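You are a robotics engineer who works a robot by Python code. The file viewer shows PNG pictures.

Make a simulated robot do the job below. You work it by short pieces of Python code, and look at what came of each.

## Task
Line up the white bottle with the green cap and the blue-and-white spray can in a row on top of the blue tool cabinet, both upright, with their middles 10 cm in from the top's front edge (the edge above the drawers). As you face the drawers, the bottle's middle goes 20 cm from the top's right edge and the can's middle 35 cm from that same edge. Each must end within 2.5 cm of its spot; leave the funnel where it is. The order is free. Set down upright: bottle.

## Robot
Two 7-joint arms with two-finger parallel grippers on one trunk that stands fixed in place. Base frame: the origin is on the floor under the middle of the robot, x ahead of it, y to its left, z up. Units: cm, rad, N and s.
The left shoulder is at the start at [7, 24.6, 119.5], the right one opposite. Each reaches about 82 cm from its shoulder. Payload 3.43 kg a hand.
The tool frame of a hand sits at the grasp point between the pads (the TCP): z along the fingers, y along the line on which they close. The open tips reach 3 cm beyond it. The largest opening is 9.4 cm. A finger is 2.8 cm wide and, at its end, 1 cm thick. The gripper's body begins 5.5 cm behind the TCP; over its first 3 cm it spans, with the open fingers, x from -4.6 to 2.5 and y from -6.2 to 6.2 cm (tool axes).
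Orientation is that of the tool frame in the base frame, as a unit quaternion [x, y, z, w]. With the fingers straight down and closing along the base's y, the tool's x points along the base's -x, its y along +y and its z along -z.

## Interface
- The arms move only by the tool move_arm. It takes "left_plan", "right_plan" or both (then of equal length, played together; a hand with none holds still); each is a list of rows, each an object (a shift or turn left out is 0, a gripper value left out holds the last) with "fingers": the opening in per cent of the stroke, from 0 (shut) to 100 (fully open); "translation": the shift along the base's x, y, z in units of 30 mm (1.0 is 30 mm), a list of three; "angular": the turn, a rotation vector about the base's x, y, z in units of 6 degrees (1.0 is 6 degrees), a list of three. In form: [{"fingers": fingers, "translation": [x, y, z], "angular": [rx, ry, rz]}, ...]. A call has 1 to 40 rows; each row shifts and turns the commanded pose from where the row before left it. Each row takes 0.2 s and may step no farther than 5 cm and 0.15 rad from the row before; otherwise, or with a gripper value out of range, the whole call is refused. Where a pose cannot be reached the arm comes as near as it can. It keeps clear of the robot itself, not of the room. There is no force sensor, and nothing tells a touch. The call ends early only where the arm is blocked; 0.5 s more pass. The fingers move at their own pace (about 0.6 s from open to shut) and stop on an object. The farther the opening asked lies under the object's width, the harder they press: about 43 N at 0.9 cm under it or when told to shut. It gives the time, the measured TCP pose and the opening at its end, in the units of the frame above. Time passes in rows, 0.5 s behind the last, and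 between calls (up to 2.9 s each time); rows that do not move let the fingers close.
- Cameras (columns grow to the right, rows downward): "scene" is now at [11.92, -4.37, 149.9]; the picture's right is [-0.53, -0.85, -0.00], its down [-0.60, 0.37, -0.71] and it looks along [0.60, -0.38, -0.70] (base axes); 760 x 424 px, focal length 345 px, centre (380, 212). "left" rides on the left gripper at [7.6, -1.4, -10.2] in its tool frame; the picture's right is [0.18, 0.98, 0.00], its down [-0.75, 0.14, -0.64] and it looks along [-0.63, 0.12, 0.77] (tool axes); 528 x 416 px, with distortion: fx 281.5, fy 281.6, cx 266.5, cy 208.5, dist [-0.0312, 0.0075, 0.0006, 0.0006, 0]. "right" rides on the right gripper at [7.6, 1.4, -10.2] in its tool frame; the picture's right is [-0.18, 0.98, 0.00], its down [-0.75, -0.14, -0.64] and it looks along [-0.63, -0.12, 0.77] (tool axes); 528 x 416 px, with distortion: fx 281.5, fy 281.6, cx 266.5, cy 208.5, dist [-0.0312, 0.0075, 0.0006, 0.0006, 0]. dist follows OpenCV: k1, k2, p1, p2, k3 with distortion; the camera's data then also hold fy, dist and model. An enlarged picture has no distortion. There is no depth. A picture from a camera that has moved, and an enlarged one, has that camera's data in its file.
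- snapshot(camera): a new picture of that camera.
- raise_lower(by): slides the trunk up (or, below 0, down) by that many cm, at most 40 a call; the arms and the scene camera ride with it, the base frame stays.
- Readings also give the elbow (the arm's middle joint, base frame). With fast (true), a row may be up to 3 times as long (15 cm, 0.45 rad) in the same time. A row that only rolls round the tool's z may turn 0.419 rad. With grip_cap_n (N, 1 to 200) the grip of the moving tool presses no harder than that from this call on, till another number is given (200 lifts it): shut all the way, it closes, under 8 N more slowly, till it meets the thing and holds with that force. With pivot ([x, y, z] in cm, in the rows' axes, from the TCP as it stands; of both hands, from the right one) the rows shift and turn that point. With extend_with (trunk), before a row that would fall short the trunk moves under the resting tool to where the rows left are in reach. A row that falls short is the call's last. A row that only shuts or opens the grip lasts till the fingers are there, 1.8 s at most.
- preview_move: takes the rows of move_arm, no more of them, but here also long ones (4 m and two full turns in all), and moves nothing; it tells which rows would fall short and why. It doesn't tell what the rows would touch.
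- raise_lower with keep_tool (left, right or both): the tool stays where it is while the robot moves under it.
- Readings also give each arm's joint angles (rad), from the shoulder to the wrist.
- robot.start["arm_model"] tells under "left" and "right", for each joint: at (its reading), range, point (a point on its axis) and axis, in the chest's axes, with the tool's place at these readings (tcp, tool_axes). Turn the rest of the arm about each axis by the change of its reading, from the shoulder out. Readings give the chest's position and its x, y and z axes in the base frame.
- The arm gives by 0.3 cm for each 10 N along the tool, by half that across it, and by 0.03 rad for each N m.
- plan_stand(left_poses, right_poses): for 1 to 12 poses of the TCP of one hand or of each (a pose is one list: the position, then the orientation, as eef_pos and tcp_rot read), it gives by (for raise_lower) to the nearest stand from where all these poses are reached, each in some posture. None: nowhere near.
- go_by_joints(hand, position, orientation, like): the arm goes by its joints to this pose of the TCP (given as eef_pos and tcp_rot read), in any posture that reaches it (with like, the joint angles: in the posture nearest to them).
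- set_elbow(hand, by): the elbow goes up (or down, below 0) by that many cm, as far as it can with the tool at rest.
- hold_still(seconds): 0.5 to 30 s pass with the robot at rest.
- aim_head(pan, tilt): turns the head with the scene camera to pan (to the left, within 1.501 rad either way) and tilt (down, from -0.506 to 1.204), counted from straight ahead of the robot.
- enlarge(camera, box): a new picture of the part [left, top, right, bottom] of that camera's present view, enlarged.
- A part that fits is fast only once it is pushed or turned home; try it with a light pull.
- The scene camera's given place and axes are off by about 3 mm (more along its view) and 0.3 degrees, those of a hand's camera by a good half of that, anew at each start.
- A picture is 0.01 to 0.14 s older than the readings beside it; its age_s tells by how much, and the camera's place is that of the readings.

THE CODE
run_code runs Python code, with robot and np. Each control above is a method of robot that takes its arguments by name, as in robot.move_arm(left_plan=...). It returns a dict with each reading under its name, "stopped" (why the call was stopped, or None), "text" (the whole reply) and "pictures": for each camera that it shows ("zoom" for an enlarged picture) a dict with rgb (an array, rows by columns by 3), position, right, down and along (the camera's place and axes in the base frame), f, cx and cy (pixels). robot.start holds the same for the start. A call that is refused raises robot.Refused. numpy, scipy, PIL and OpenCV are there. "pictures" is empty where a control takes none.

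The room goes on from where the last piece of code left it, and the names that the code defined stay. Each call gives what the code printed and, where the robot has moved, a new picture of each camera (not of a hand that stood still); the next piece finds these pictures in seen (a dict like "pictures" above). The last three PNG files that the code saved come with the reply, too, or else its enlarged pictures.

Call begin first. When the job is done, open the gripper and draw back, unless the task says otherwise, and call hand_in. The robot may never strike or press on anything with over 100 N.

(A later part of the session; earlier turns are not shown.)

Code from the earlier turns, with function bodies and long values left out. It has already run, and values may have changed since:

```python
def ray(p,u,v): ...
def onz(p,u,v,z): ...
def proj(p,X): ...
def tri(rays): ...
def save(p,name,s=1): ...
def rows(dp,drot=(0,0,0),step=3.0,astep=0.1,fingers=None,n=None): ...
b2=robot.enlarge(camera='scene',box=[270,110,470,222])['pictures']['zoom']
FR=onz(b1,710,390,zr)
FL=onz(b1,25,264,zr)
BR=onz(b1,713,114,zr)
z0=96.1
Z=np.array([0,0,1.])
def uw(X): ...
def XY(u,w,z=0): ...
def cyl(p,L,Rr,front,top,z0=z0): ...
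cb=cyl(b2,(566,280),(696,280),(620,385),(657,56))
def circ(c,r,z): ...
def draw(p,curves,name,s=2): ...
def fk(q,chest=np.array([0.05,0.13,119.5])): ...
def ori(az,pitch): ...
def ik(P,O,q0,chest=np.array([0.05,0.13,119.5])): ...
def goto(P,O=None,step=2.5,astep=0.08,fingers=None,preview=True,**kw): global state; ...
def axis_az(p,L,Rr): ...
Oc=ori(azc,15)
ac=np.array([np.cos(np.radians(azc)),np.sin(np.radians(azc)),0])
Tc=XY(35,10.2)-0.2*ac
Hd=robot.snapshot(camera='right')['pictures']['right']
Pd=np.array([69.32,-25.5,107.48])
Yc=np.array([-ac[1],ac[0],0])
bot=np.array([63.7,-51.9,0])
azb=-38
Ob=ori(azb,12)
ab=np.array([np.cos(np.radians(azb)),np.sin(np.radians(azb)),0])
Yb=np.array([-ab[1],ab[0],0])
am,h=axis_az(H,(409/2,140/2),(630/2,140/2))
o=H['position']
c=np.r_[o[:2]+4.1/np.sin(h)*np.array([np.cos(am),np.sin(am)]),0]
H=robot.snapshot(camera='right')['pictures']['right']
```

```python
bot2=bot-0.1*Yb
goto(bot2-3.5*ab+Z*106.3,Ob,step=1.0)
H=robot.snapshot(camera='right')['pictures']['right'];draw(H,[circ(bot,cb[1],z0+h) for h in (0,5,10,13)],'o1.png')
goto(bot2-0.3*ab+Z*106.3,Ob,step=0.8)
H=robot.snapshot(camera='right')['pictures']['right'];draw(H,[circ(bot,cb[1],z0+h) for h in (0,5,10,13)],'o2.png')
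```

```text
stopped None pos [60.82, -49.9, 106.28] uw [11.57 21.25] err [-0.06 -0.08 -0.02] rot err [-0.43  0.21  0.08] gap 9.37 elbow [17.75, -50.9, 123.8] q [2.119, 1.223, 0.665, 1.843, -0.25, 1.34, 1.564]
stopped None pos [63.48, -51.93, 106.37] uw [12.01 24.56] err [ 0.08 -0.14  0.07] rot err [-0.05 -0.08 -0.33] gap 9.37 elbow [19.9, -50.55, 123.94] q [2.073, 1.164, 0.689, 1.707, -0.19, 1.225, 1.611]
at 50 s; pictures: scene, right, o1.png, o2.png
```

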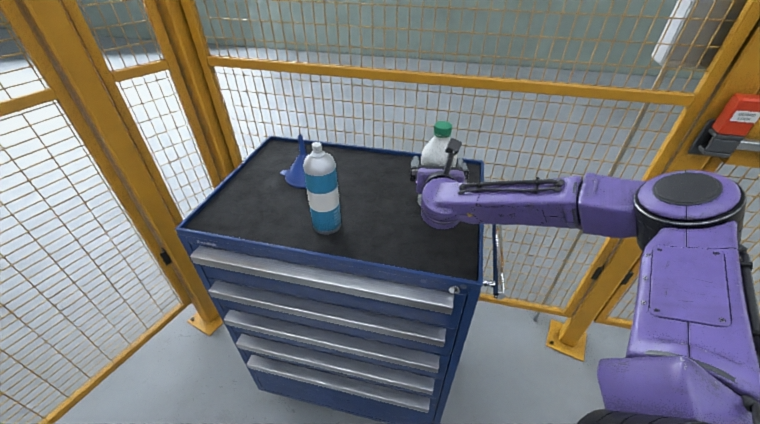

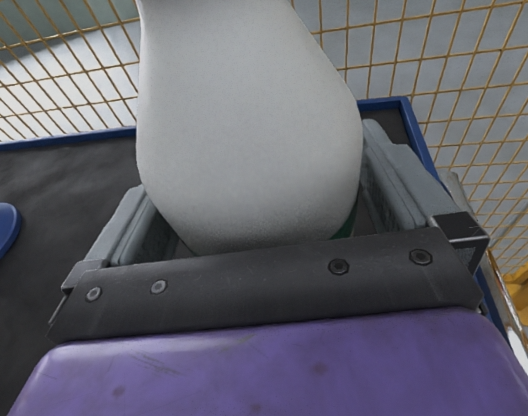

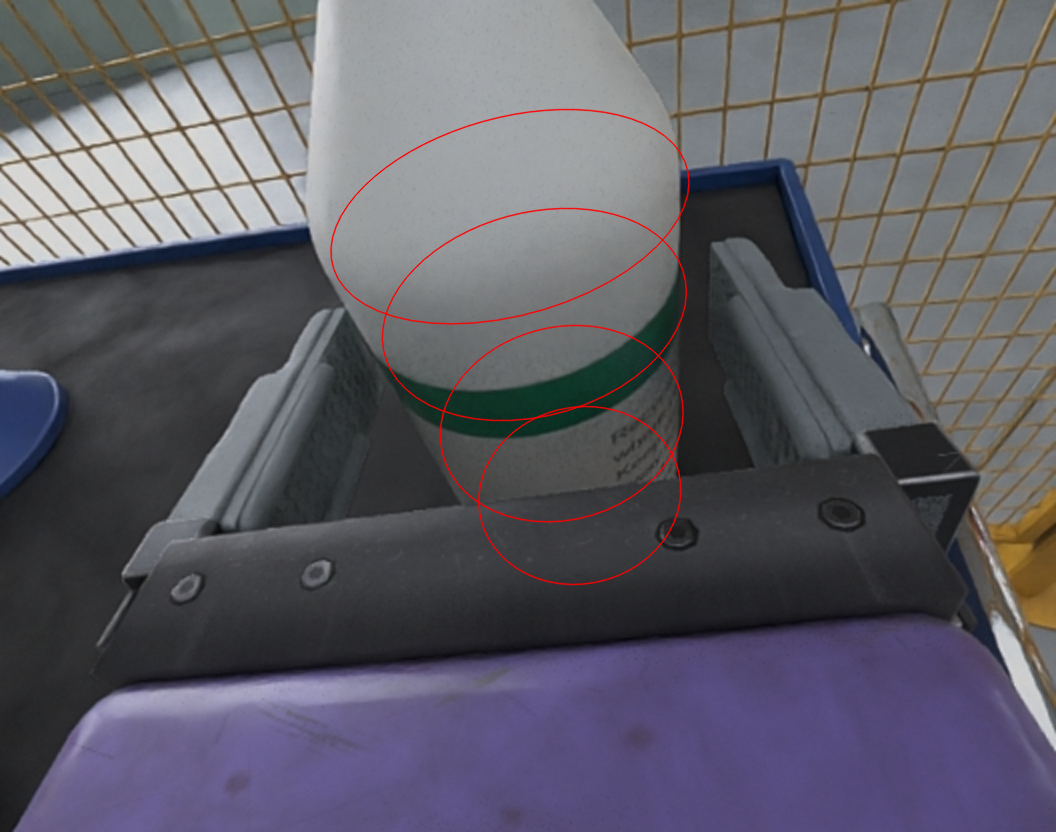

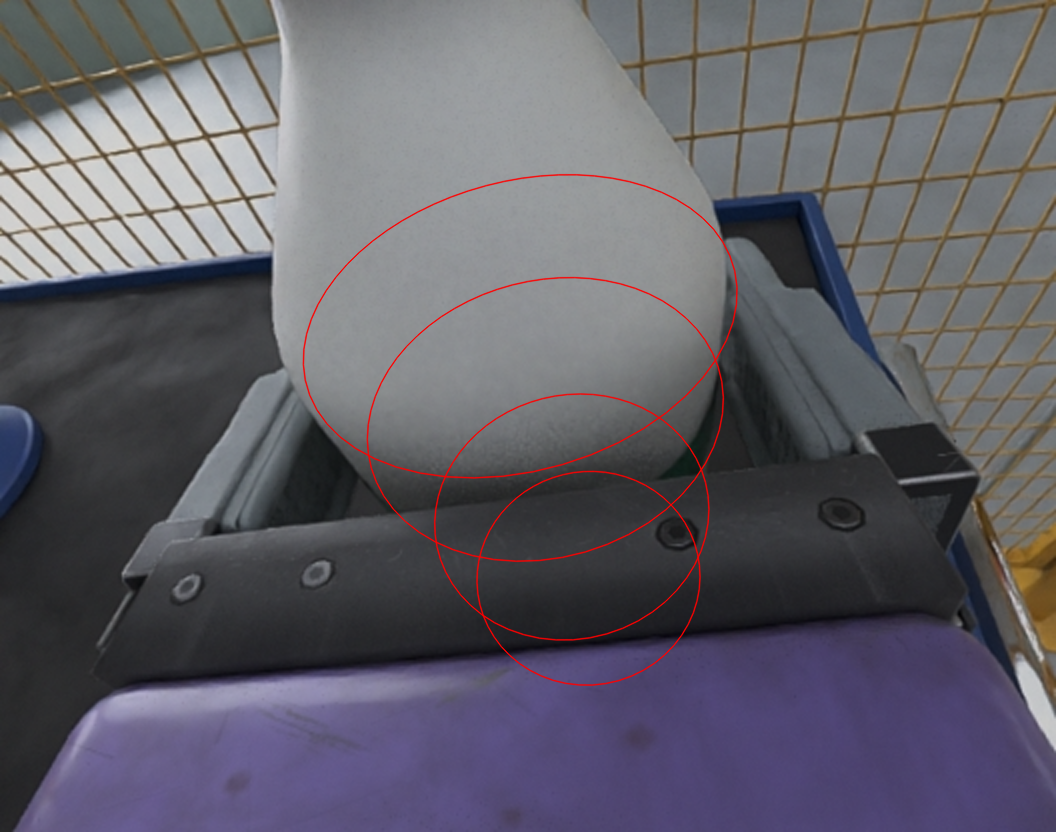

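```python
state=robot.move_arm(right_plan=[{'fingers':0},{},{}],grip_cap_n=30)
print(state['stopped'],state['right_finger_gap'],state['right_eef_pos'],state['right_tcp_rot'])
G=robot.snapshot(camera='right')['pictures']['right'];save(G,'g.png')
g1=robot.enlarge(camera='scene',box=[380,100,500,200])['pictures']['zoom'];save(g1,'g1.png')
Pg=np.array(state['right_eef_pos'])
if 7.7<state['right_finger_gap']<8.9:
    goto(Pg+2.5*Z,Ob,step=0.7)
    g2=robot.enlarge(camera='scene',box=[380,100,500,200])['pictures']['zoom'];save(g2,'g2.png')
```

```text
None 8.14 [63.45, -51.89, 106.35] [0.735, -0.251, 0.596, 0.204]
stopped None pos [63.48, -51.82, 108.82] uw [12.09 24.49] err [ 0.03  0.07 -0.03] rot err [-0.04 -0.19  0.2 ] gap 8.14 elbow [19.11, -50.45, 124.22] q [2.135, 1.178, 0.698, 1.728, -0.141, 1.239, 1.531]
at 54 s; pictures: scene, right, g.png, g1.png, g2.png
```

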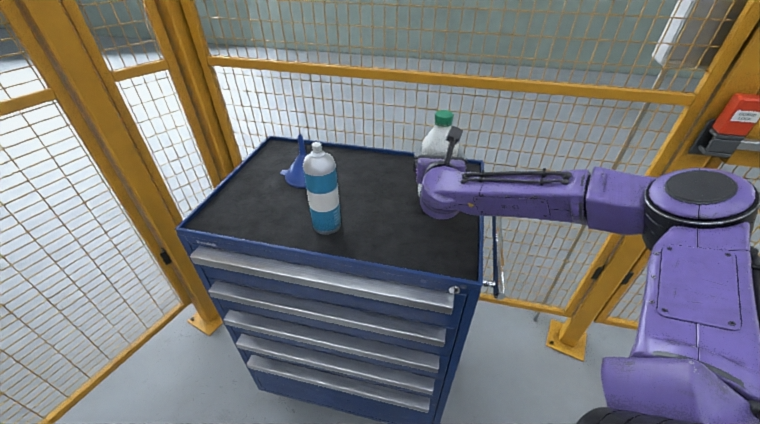

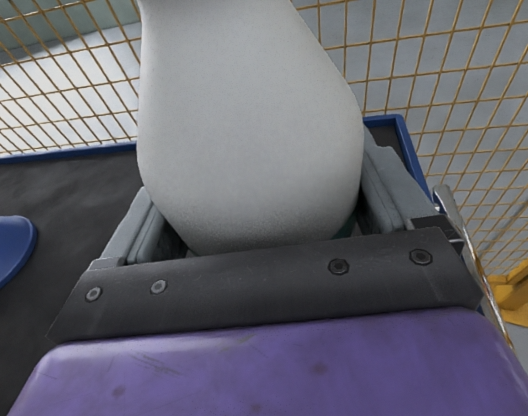

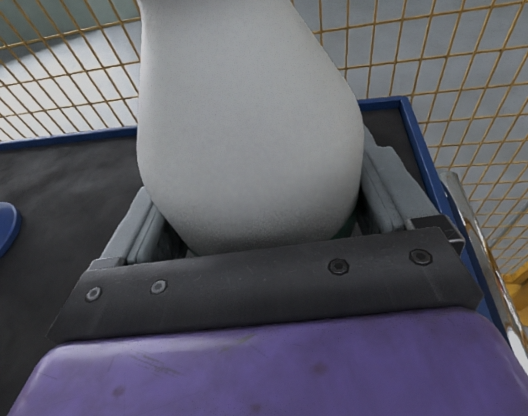

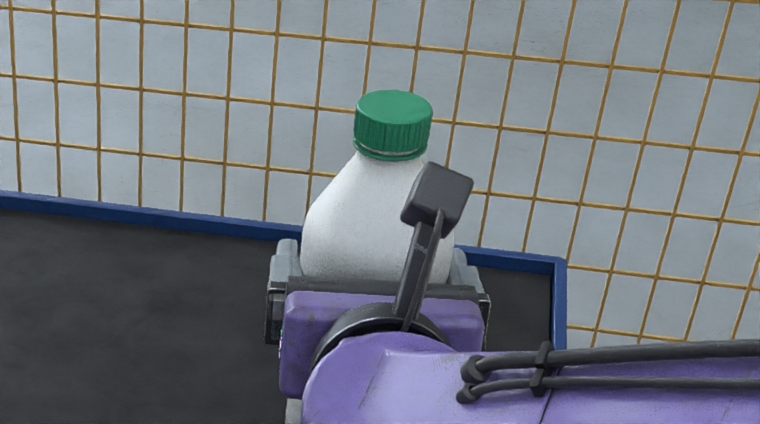

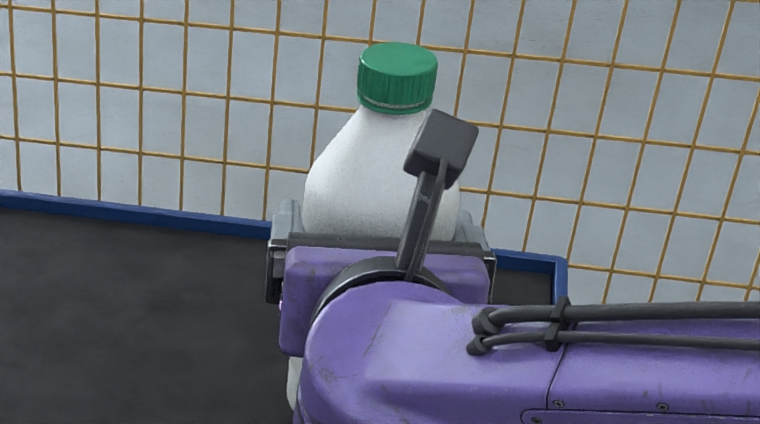

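```python
Tb=XY(20.15,10.2)-0.35*ab
goto(Tb+Z*108.85,Ob,step=1.2)
e1=robot.enlarge(camera='scene',box=[260,110,500,290])['pictures']['zoom']
draw(e1,[circ(XY(20.15,10.2),4.1,z0+2.5+h) for h in (0,5,10,13)]+[circ(XY(20.15,10.2),1.85,z0+2.5+21),np.array([FL,FR,BR]),circ(XY(35,10),3.3,z0)],'o1.png')
```

```text
stopped None pos [58.78, -35.75, 108.8] uw [20.16  9.81] err [ 0.01  0.06 -0.05] rot err [-0.06 -0.26  0.17] gap 8.14 elbow [23.84, -46.68, 128.18] q [2.161, 0.92, 0.693, 2.049, -0.211, 1.81, 1.489]
at 57 s; pictures: scene, right, o1.png
```

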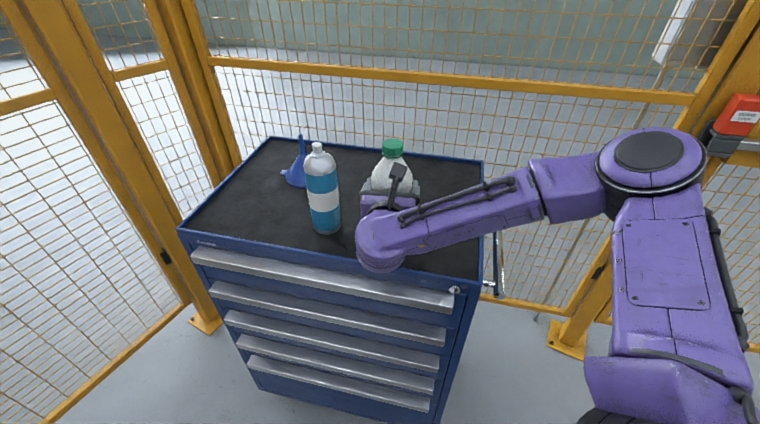

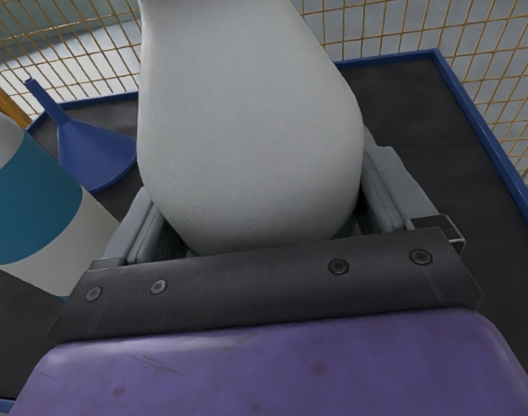

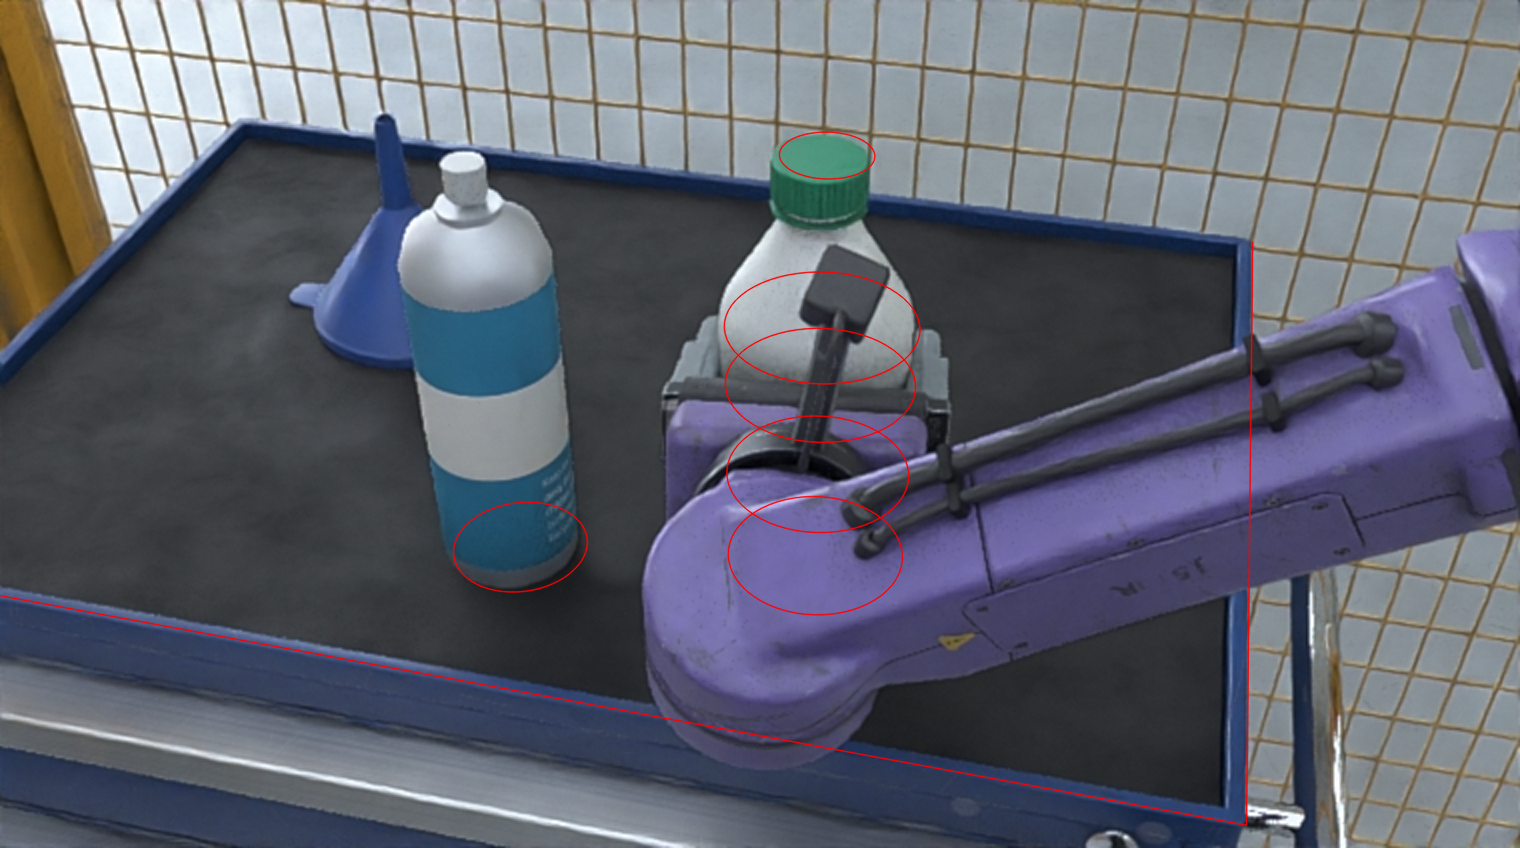

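```python
Tb=XY(20.0,10.2)-0.35*ab
goto(Tb+Z*107.0,Ob,step=0.6)
goto(Tb+Z*106.25,Ob,step=0.25)
Hd=robot.snapshot(camera='right')['pictures']['right'];save(Hd,'hd.png')
state=robot.move_arm(right_plan=[{'fingers':89},{'fingers':94},{'fingers':100},{},{}])
print(state['right_finger_gap'],state['right_eef_pos'])
```

```text
stopped None pos [58.64, -35.97, 106.94] uw [19.9   9.87] err [-0.03 -0.05 -0.06] rot err [ 0.13  0.11 -0.08] gap 8.14 elbow [24.52, -46.21, 127.45] q [2.122, 0.911, 0.675, 2.042, -0.253, 1.812, 1.532]
stopped None pos [58.68, -36.03, 106.34] uw [19.89  9.94] err [ 0.01 -0.11  0.09] rot err [ 0.11  0.11 -0.23] gap 8.14 elbow [24.74, -46.5, 127.3] q [2.107, 0.904, 0.672, 2.037, -0.264, 1.813, 1.546]
9.4 [58.69, -36.07, 106.3]
at 62 s; pictures: scene, right, hd.png
```

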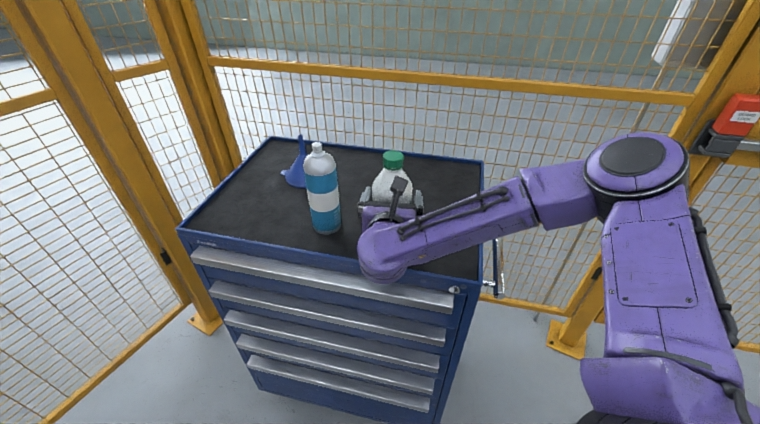

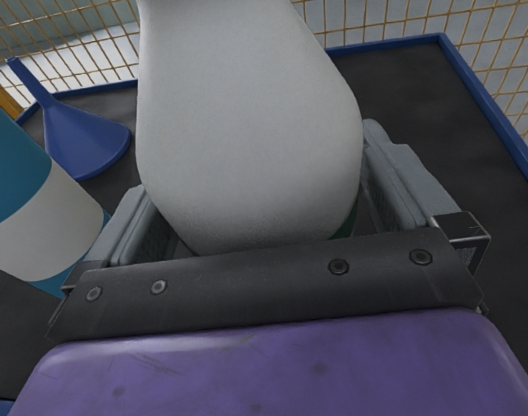

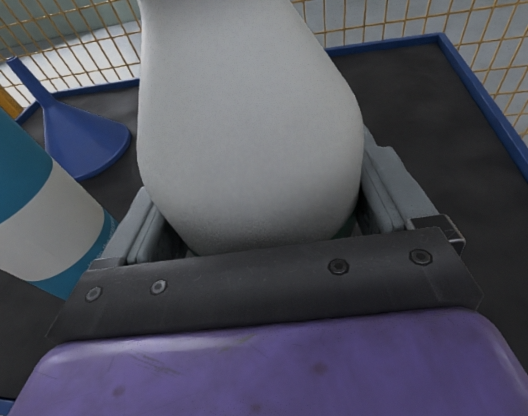

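```python
goto(Tb-5*ab+Z*106.4,Ob,step=0.8)
goto(Tb-10*ab+Z*107.5,Ob,step=1.2)
H=robot.snapshot(camera='right')['pictures']['right'];draw(H,[circ(XY(20,10),4.1,z0+h) for h in (0,5,10,13)]+[circ(XY(35,10),3.3,z0+h) for h in (0,5,10)]+[np.array([XY(u,0,97) for u in range(0,69,2)])],'o1.png')
```

```text
stopped None pos [54.62, -32.78, 106.4] uw [19.32  4.77] err [-0.11  0.06  0.  ] rot err [-0.16 -0.06  0.19] gap 9.4 elbow [25.34, -45.26, 128.78] q [2.152, 0.853, 0.641, 2.176, -0.295, 2.0, 1.529]
stopped None pos [50.92, -29.66, 107.48] uw [18.92 -0.05] err [ 0.13  0.1  -0.02] rot err [-0.12 -0.15  0.08] gap 9.4 elbow [25.7, -44.15, 130.39] q [2.204, 0.796, 0.644, 2.311, -0.318, 2.192, 1.484]
at 65 s; pictures: scene, right, o1.png
```

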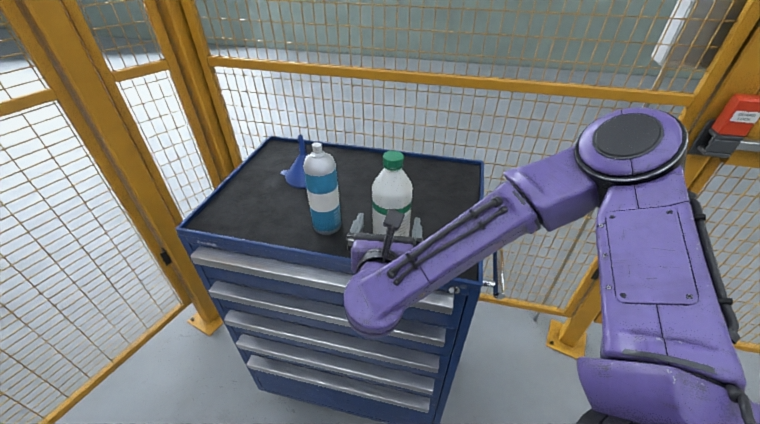

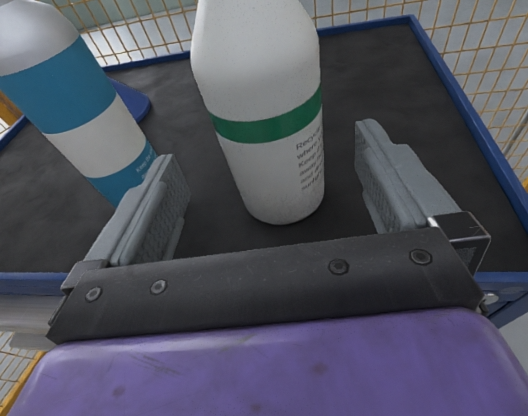

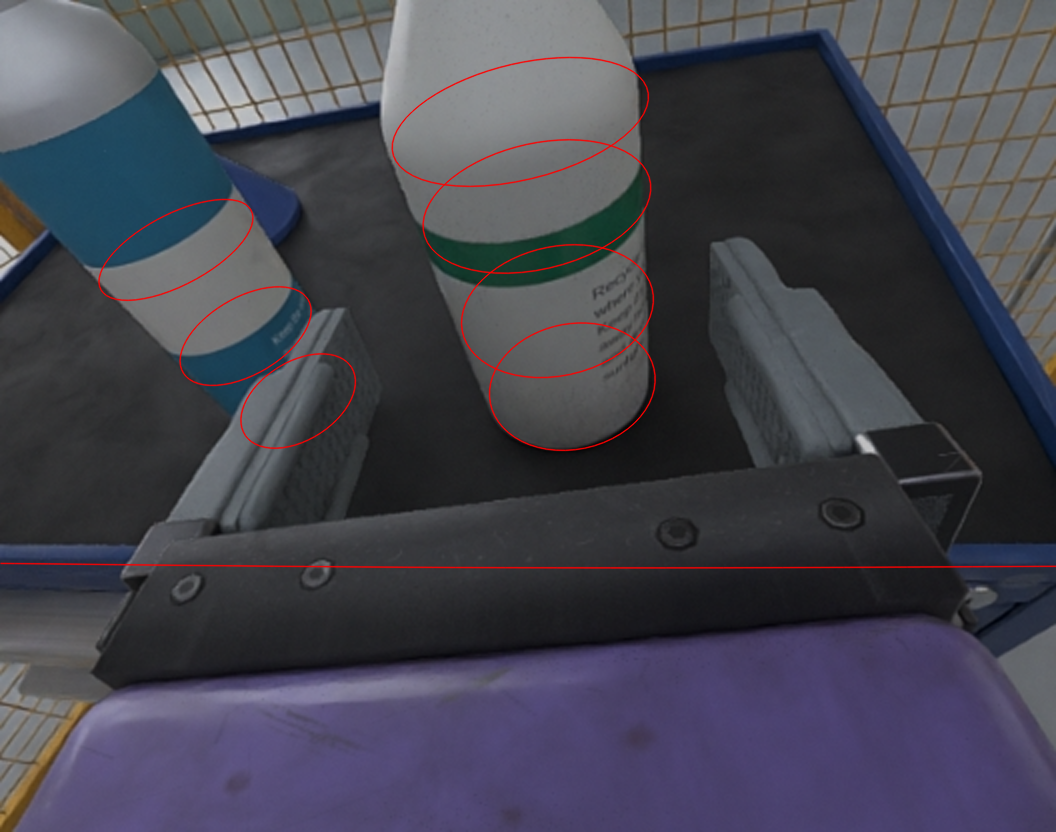

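```python
goto(np.array([50,-30,128.]),Ob,step=2.5)
goto(np.array([44,-54,128.]),ori(-30,15),step=2.5)
state=robot.hold_still(seconds=4)
f1=robot.enlarge(camera='scene',box=[165,110,505,300])['pictures']['zoom']
f2=robot.enlarge(camera='scene',box=[255,128,475,258])['pictures']['zoom']
draw(f2,[circ(XY(20,10),4.1,z0),circ(XY(20,10),1.85,z0+21),circ(XY(35,10),3.3,z0),circ(XY(35,10),0.9,z0+21.3),np.array([FL,FR,BR])],'o1.png');save(f1,'f1.png')
```

```text
stopped None pos [49.75, -30.1, 128.04] uw [17.78 -0.57] err [-0.25 -0.1   0.04] rot err [ 0.1   0.14 -0.43] gap 9.4 elbow [16.94, -47.18, 134.93] q [2.646, 0.965, 0.888, 2.299, 0.091, 2.115, 1.019]
stopped None pos [44.07, -54.0, 128.0] uw [-3.15 12.28] err [0.07 0.   0.  ] rot err [ 0.15 -0.02  0.08] gap 9.4 elbow [3.8, -52.6, 111.69] q [2.613, 1.969, 1.183, 2.262, 0.288, 1.539, 0.253]
at 74 s; pictures: scene, right, o1.png, f1.png
```

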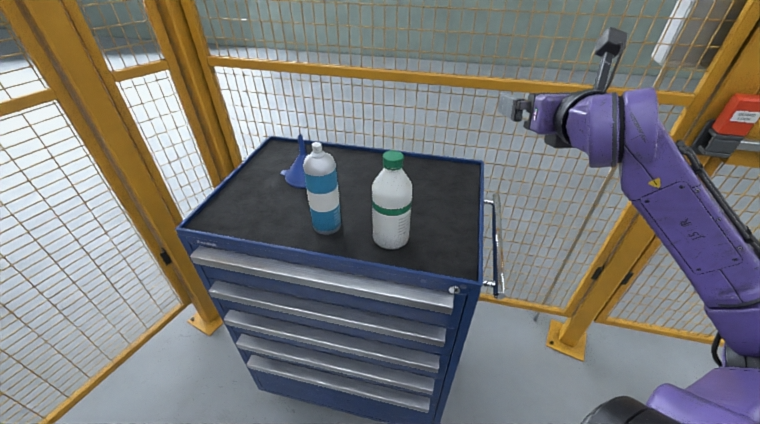

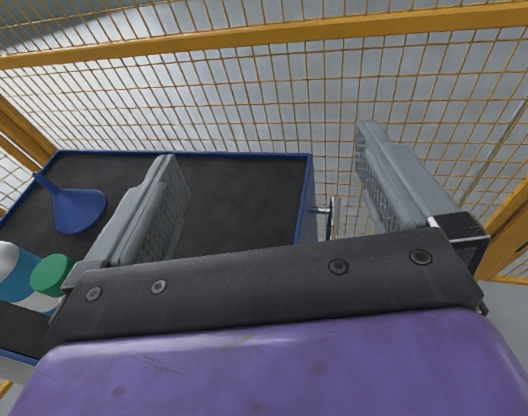

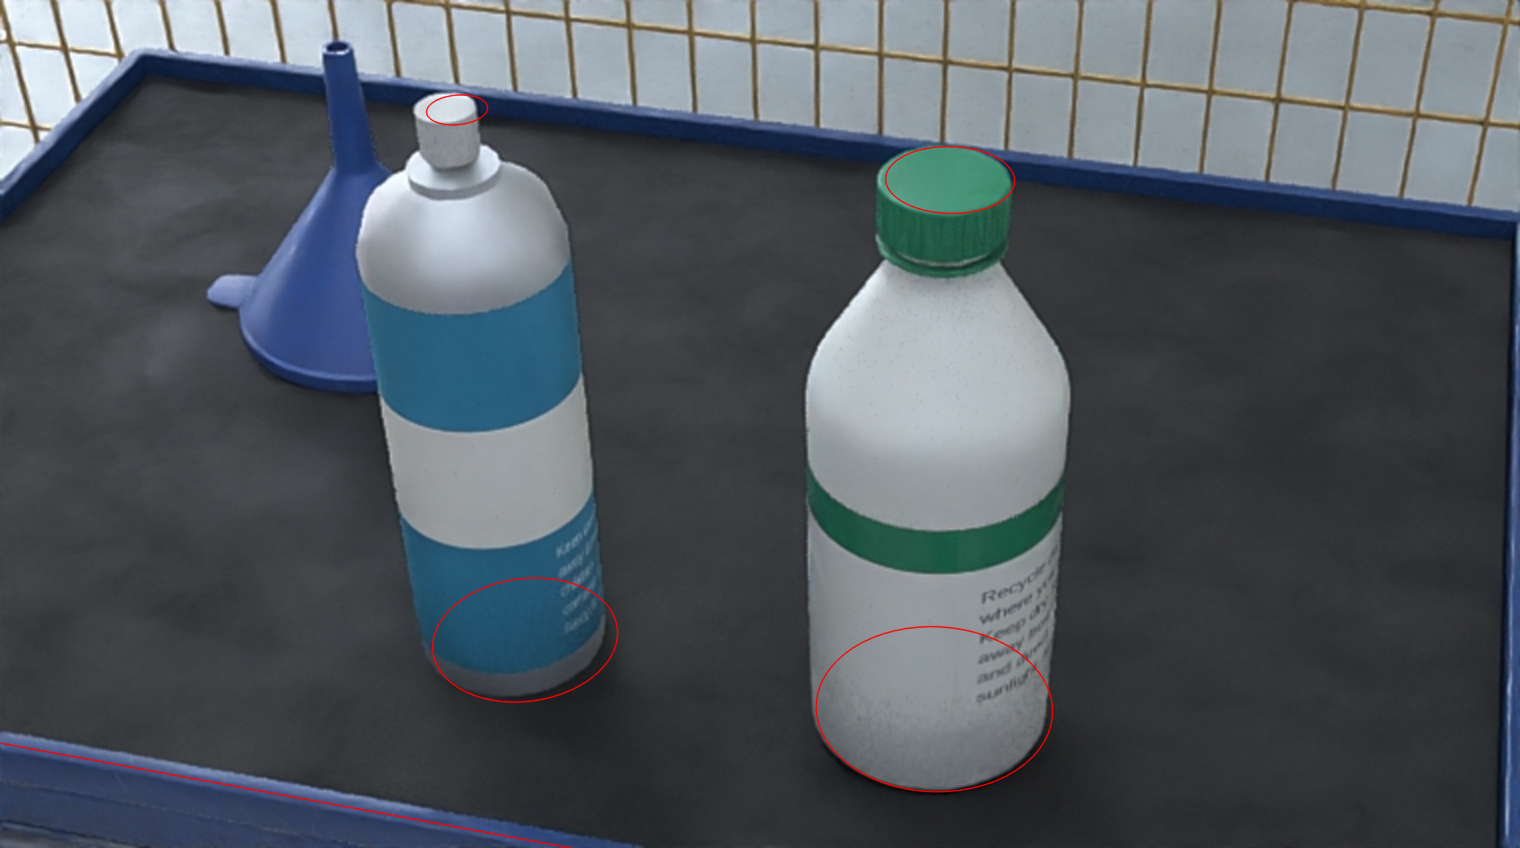

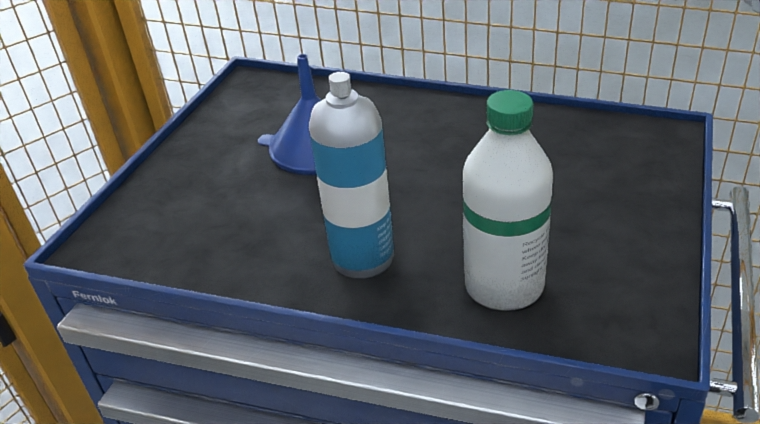

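```python
fb=cyl(f2,(809/2,600/2),(1058/2,600/2),(932/2,790/2),(944/2,180/2));fc=cyl(f2,(393/2,480/2),(593/2,480/2),(510/2,696/2),(445/2,108/2))
print('bottle',uw(fb[0]),fb[1:]);print('can',uw(fc[0]),fc[1:])
print('funnel tip px now',proj(f2,onz(b2,117,95,108.6))*2,'seen (338,47)')
```

```text
bottle [20.13 10.05] (np.float64(4.138546199123669), np.float64(20.896994721152737), np.float64(0.033293993959672585))
can [35.46 10.21] (np.float64(3.3252891452253848), np.float64(21.156184837894614), np.float64(-0.010804917039924372))
funnel tip px now [[338.76  47.  ]] seen (338,47)
at 74 s; pictures: none, as the robot has not moved
```

Request:
hand_in()

```text
Handed in.
```

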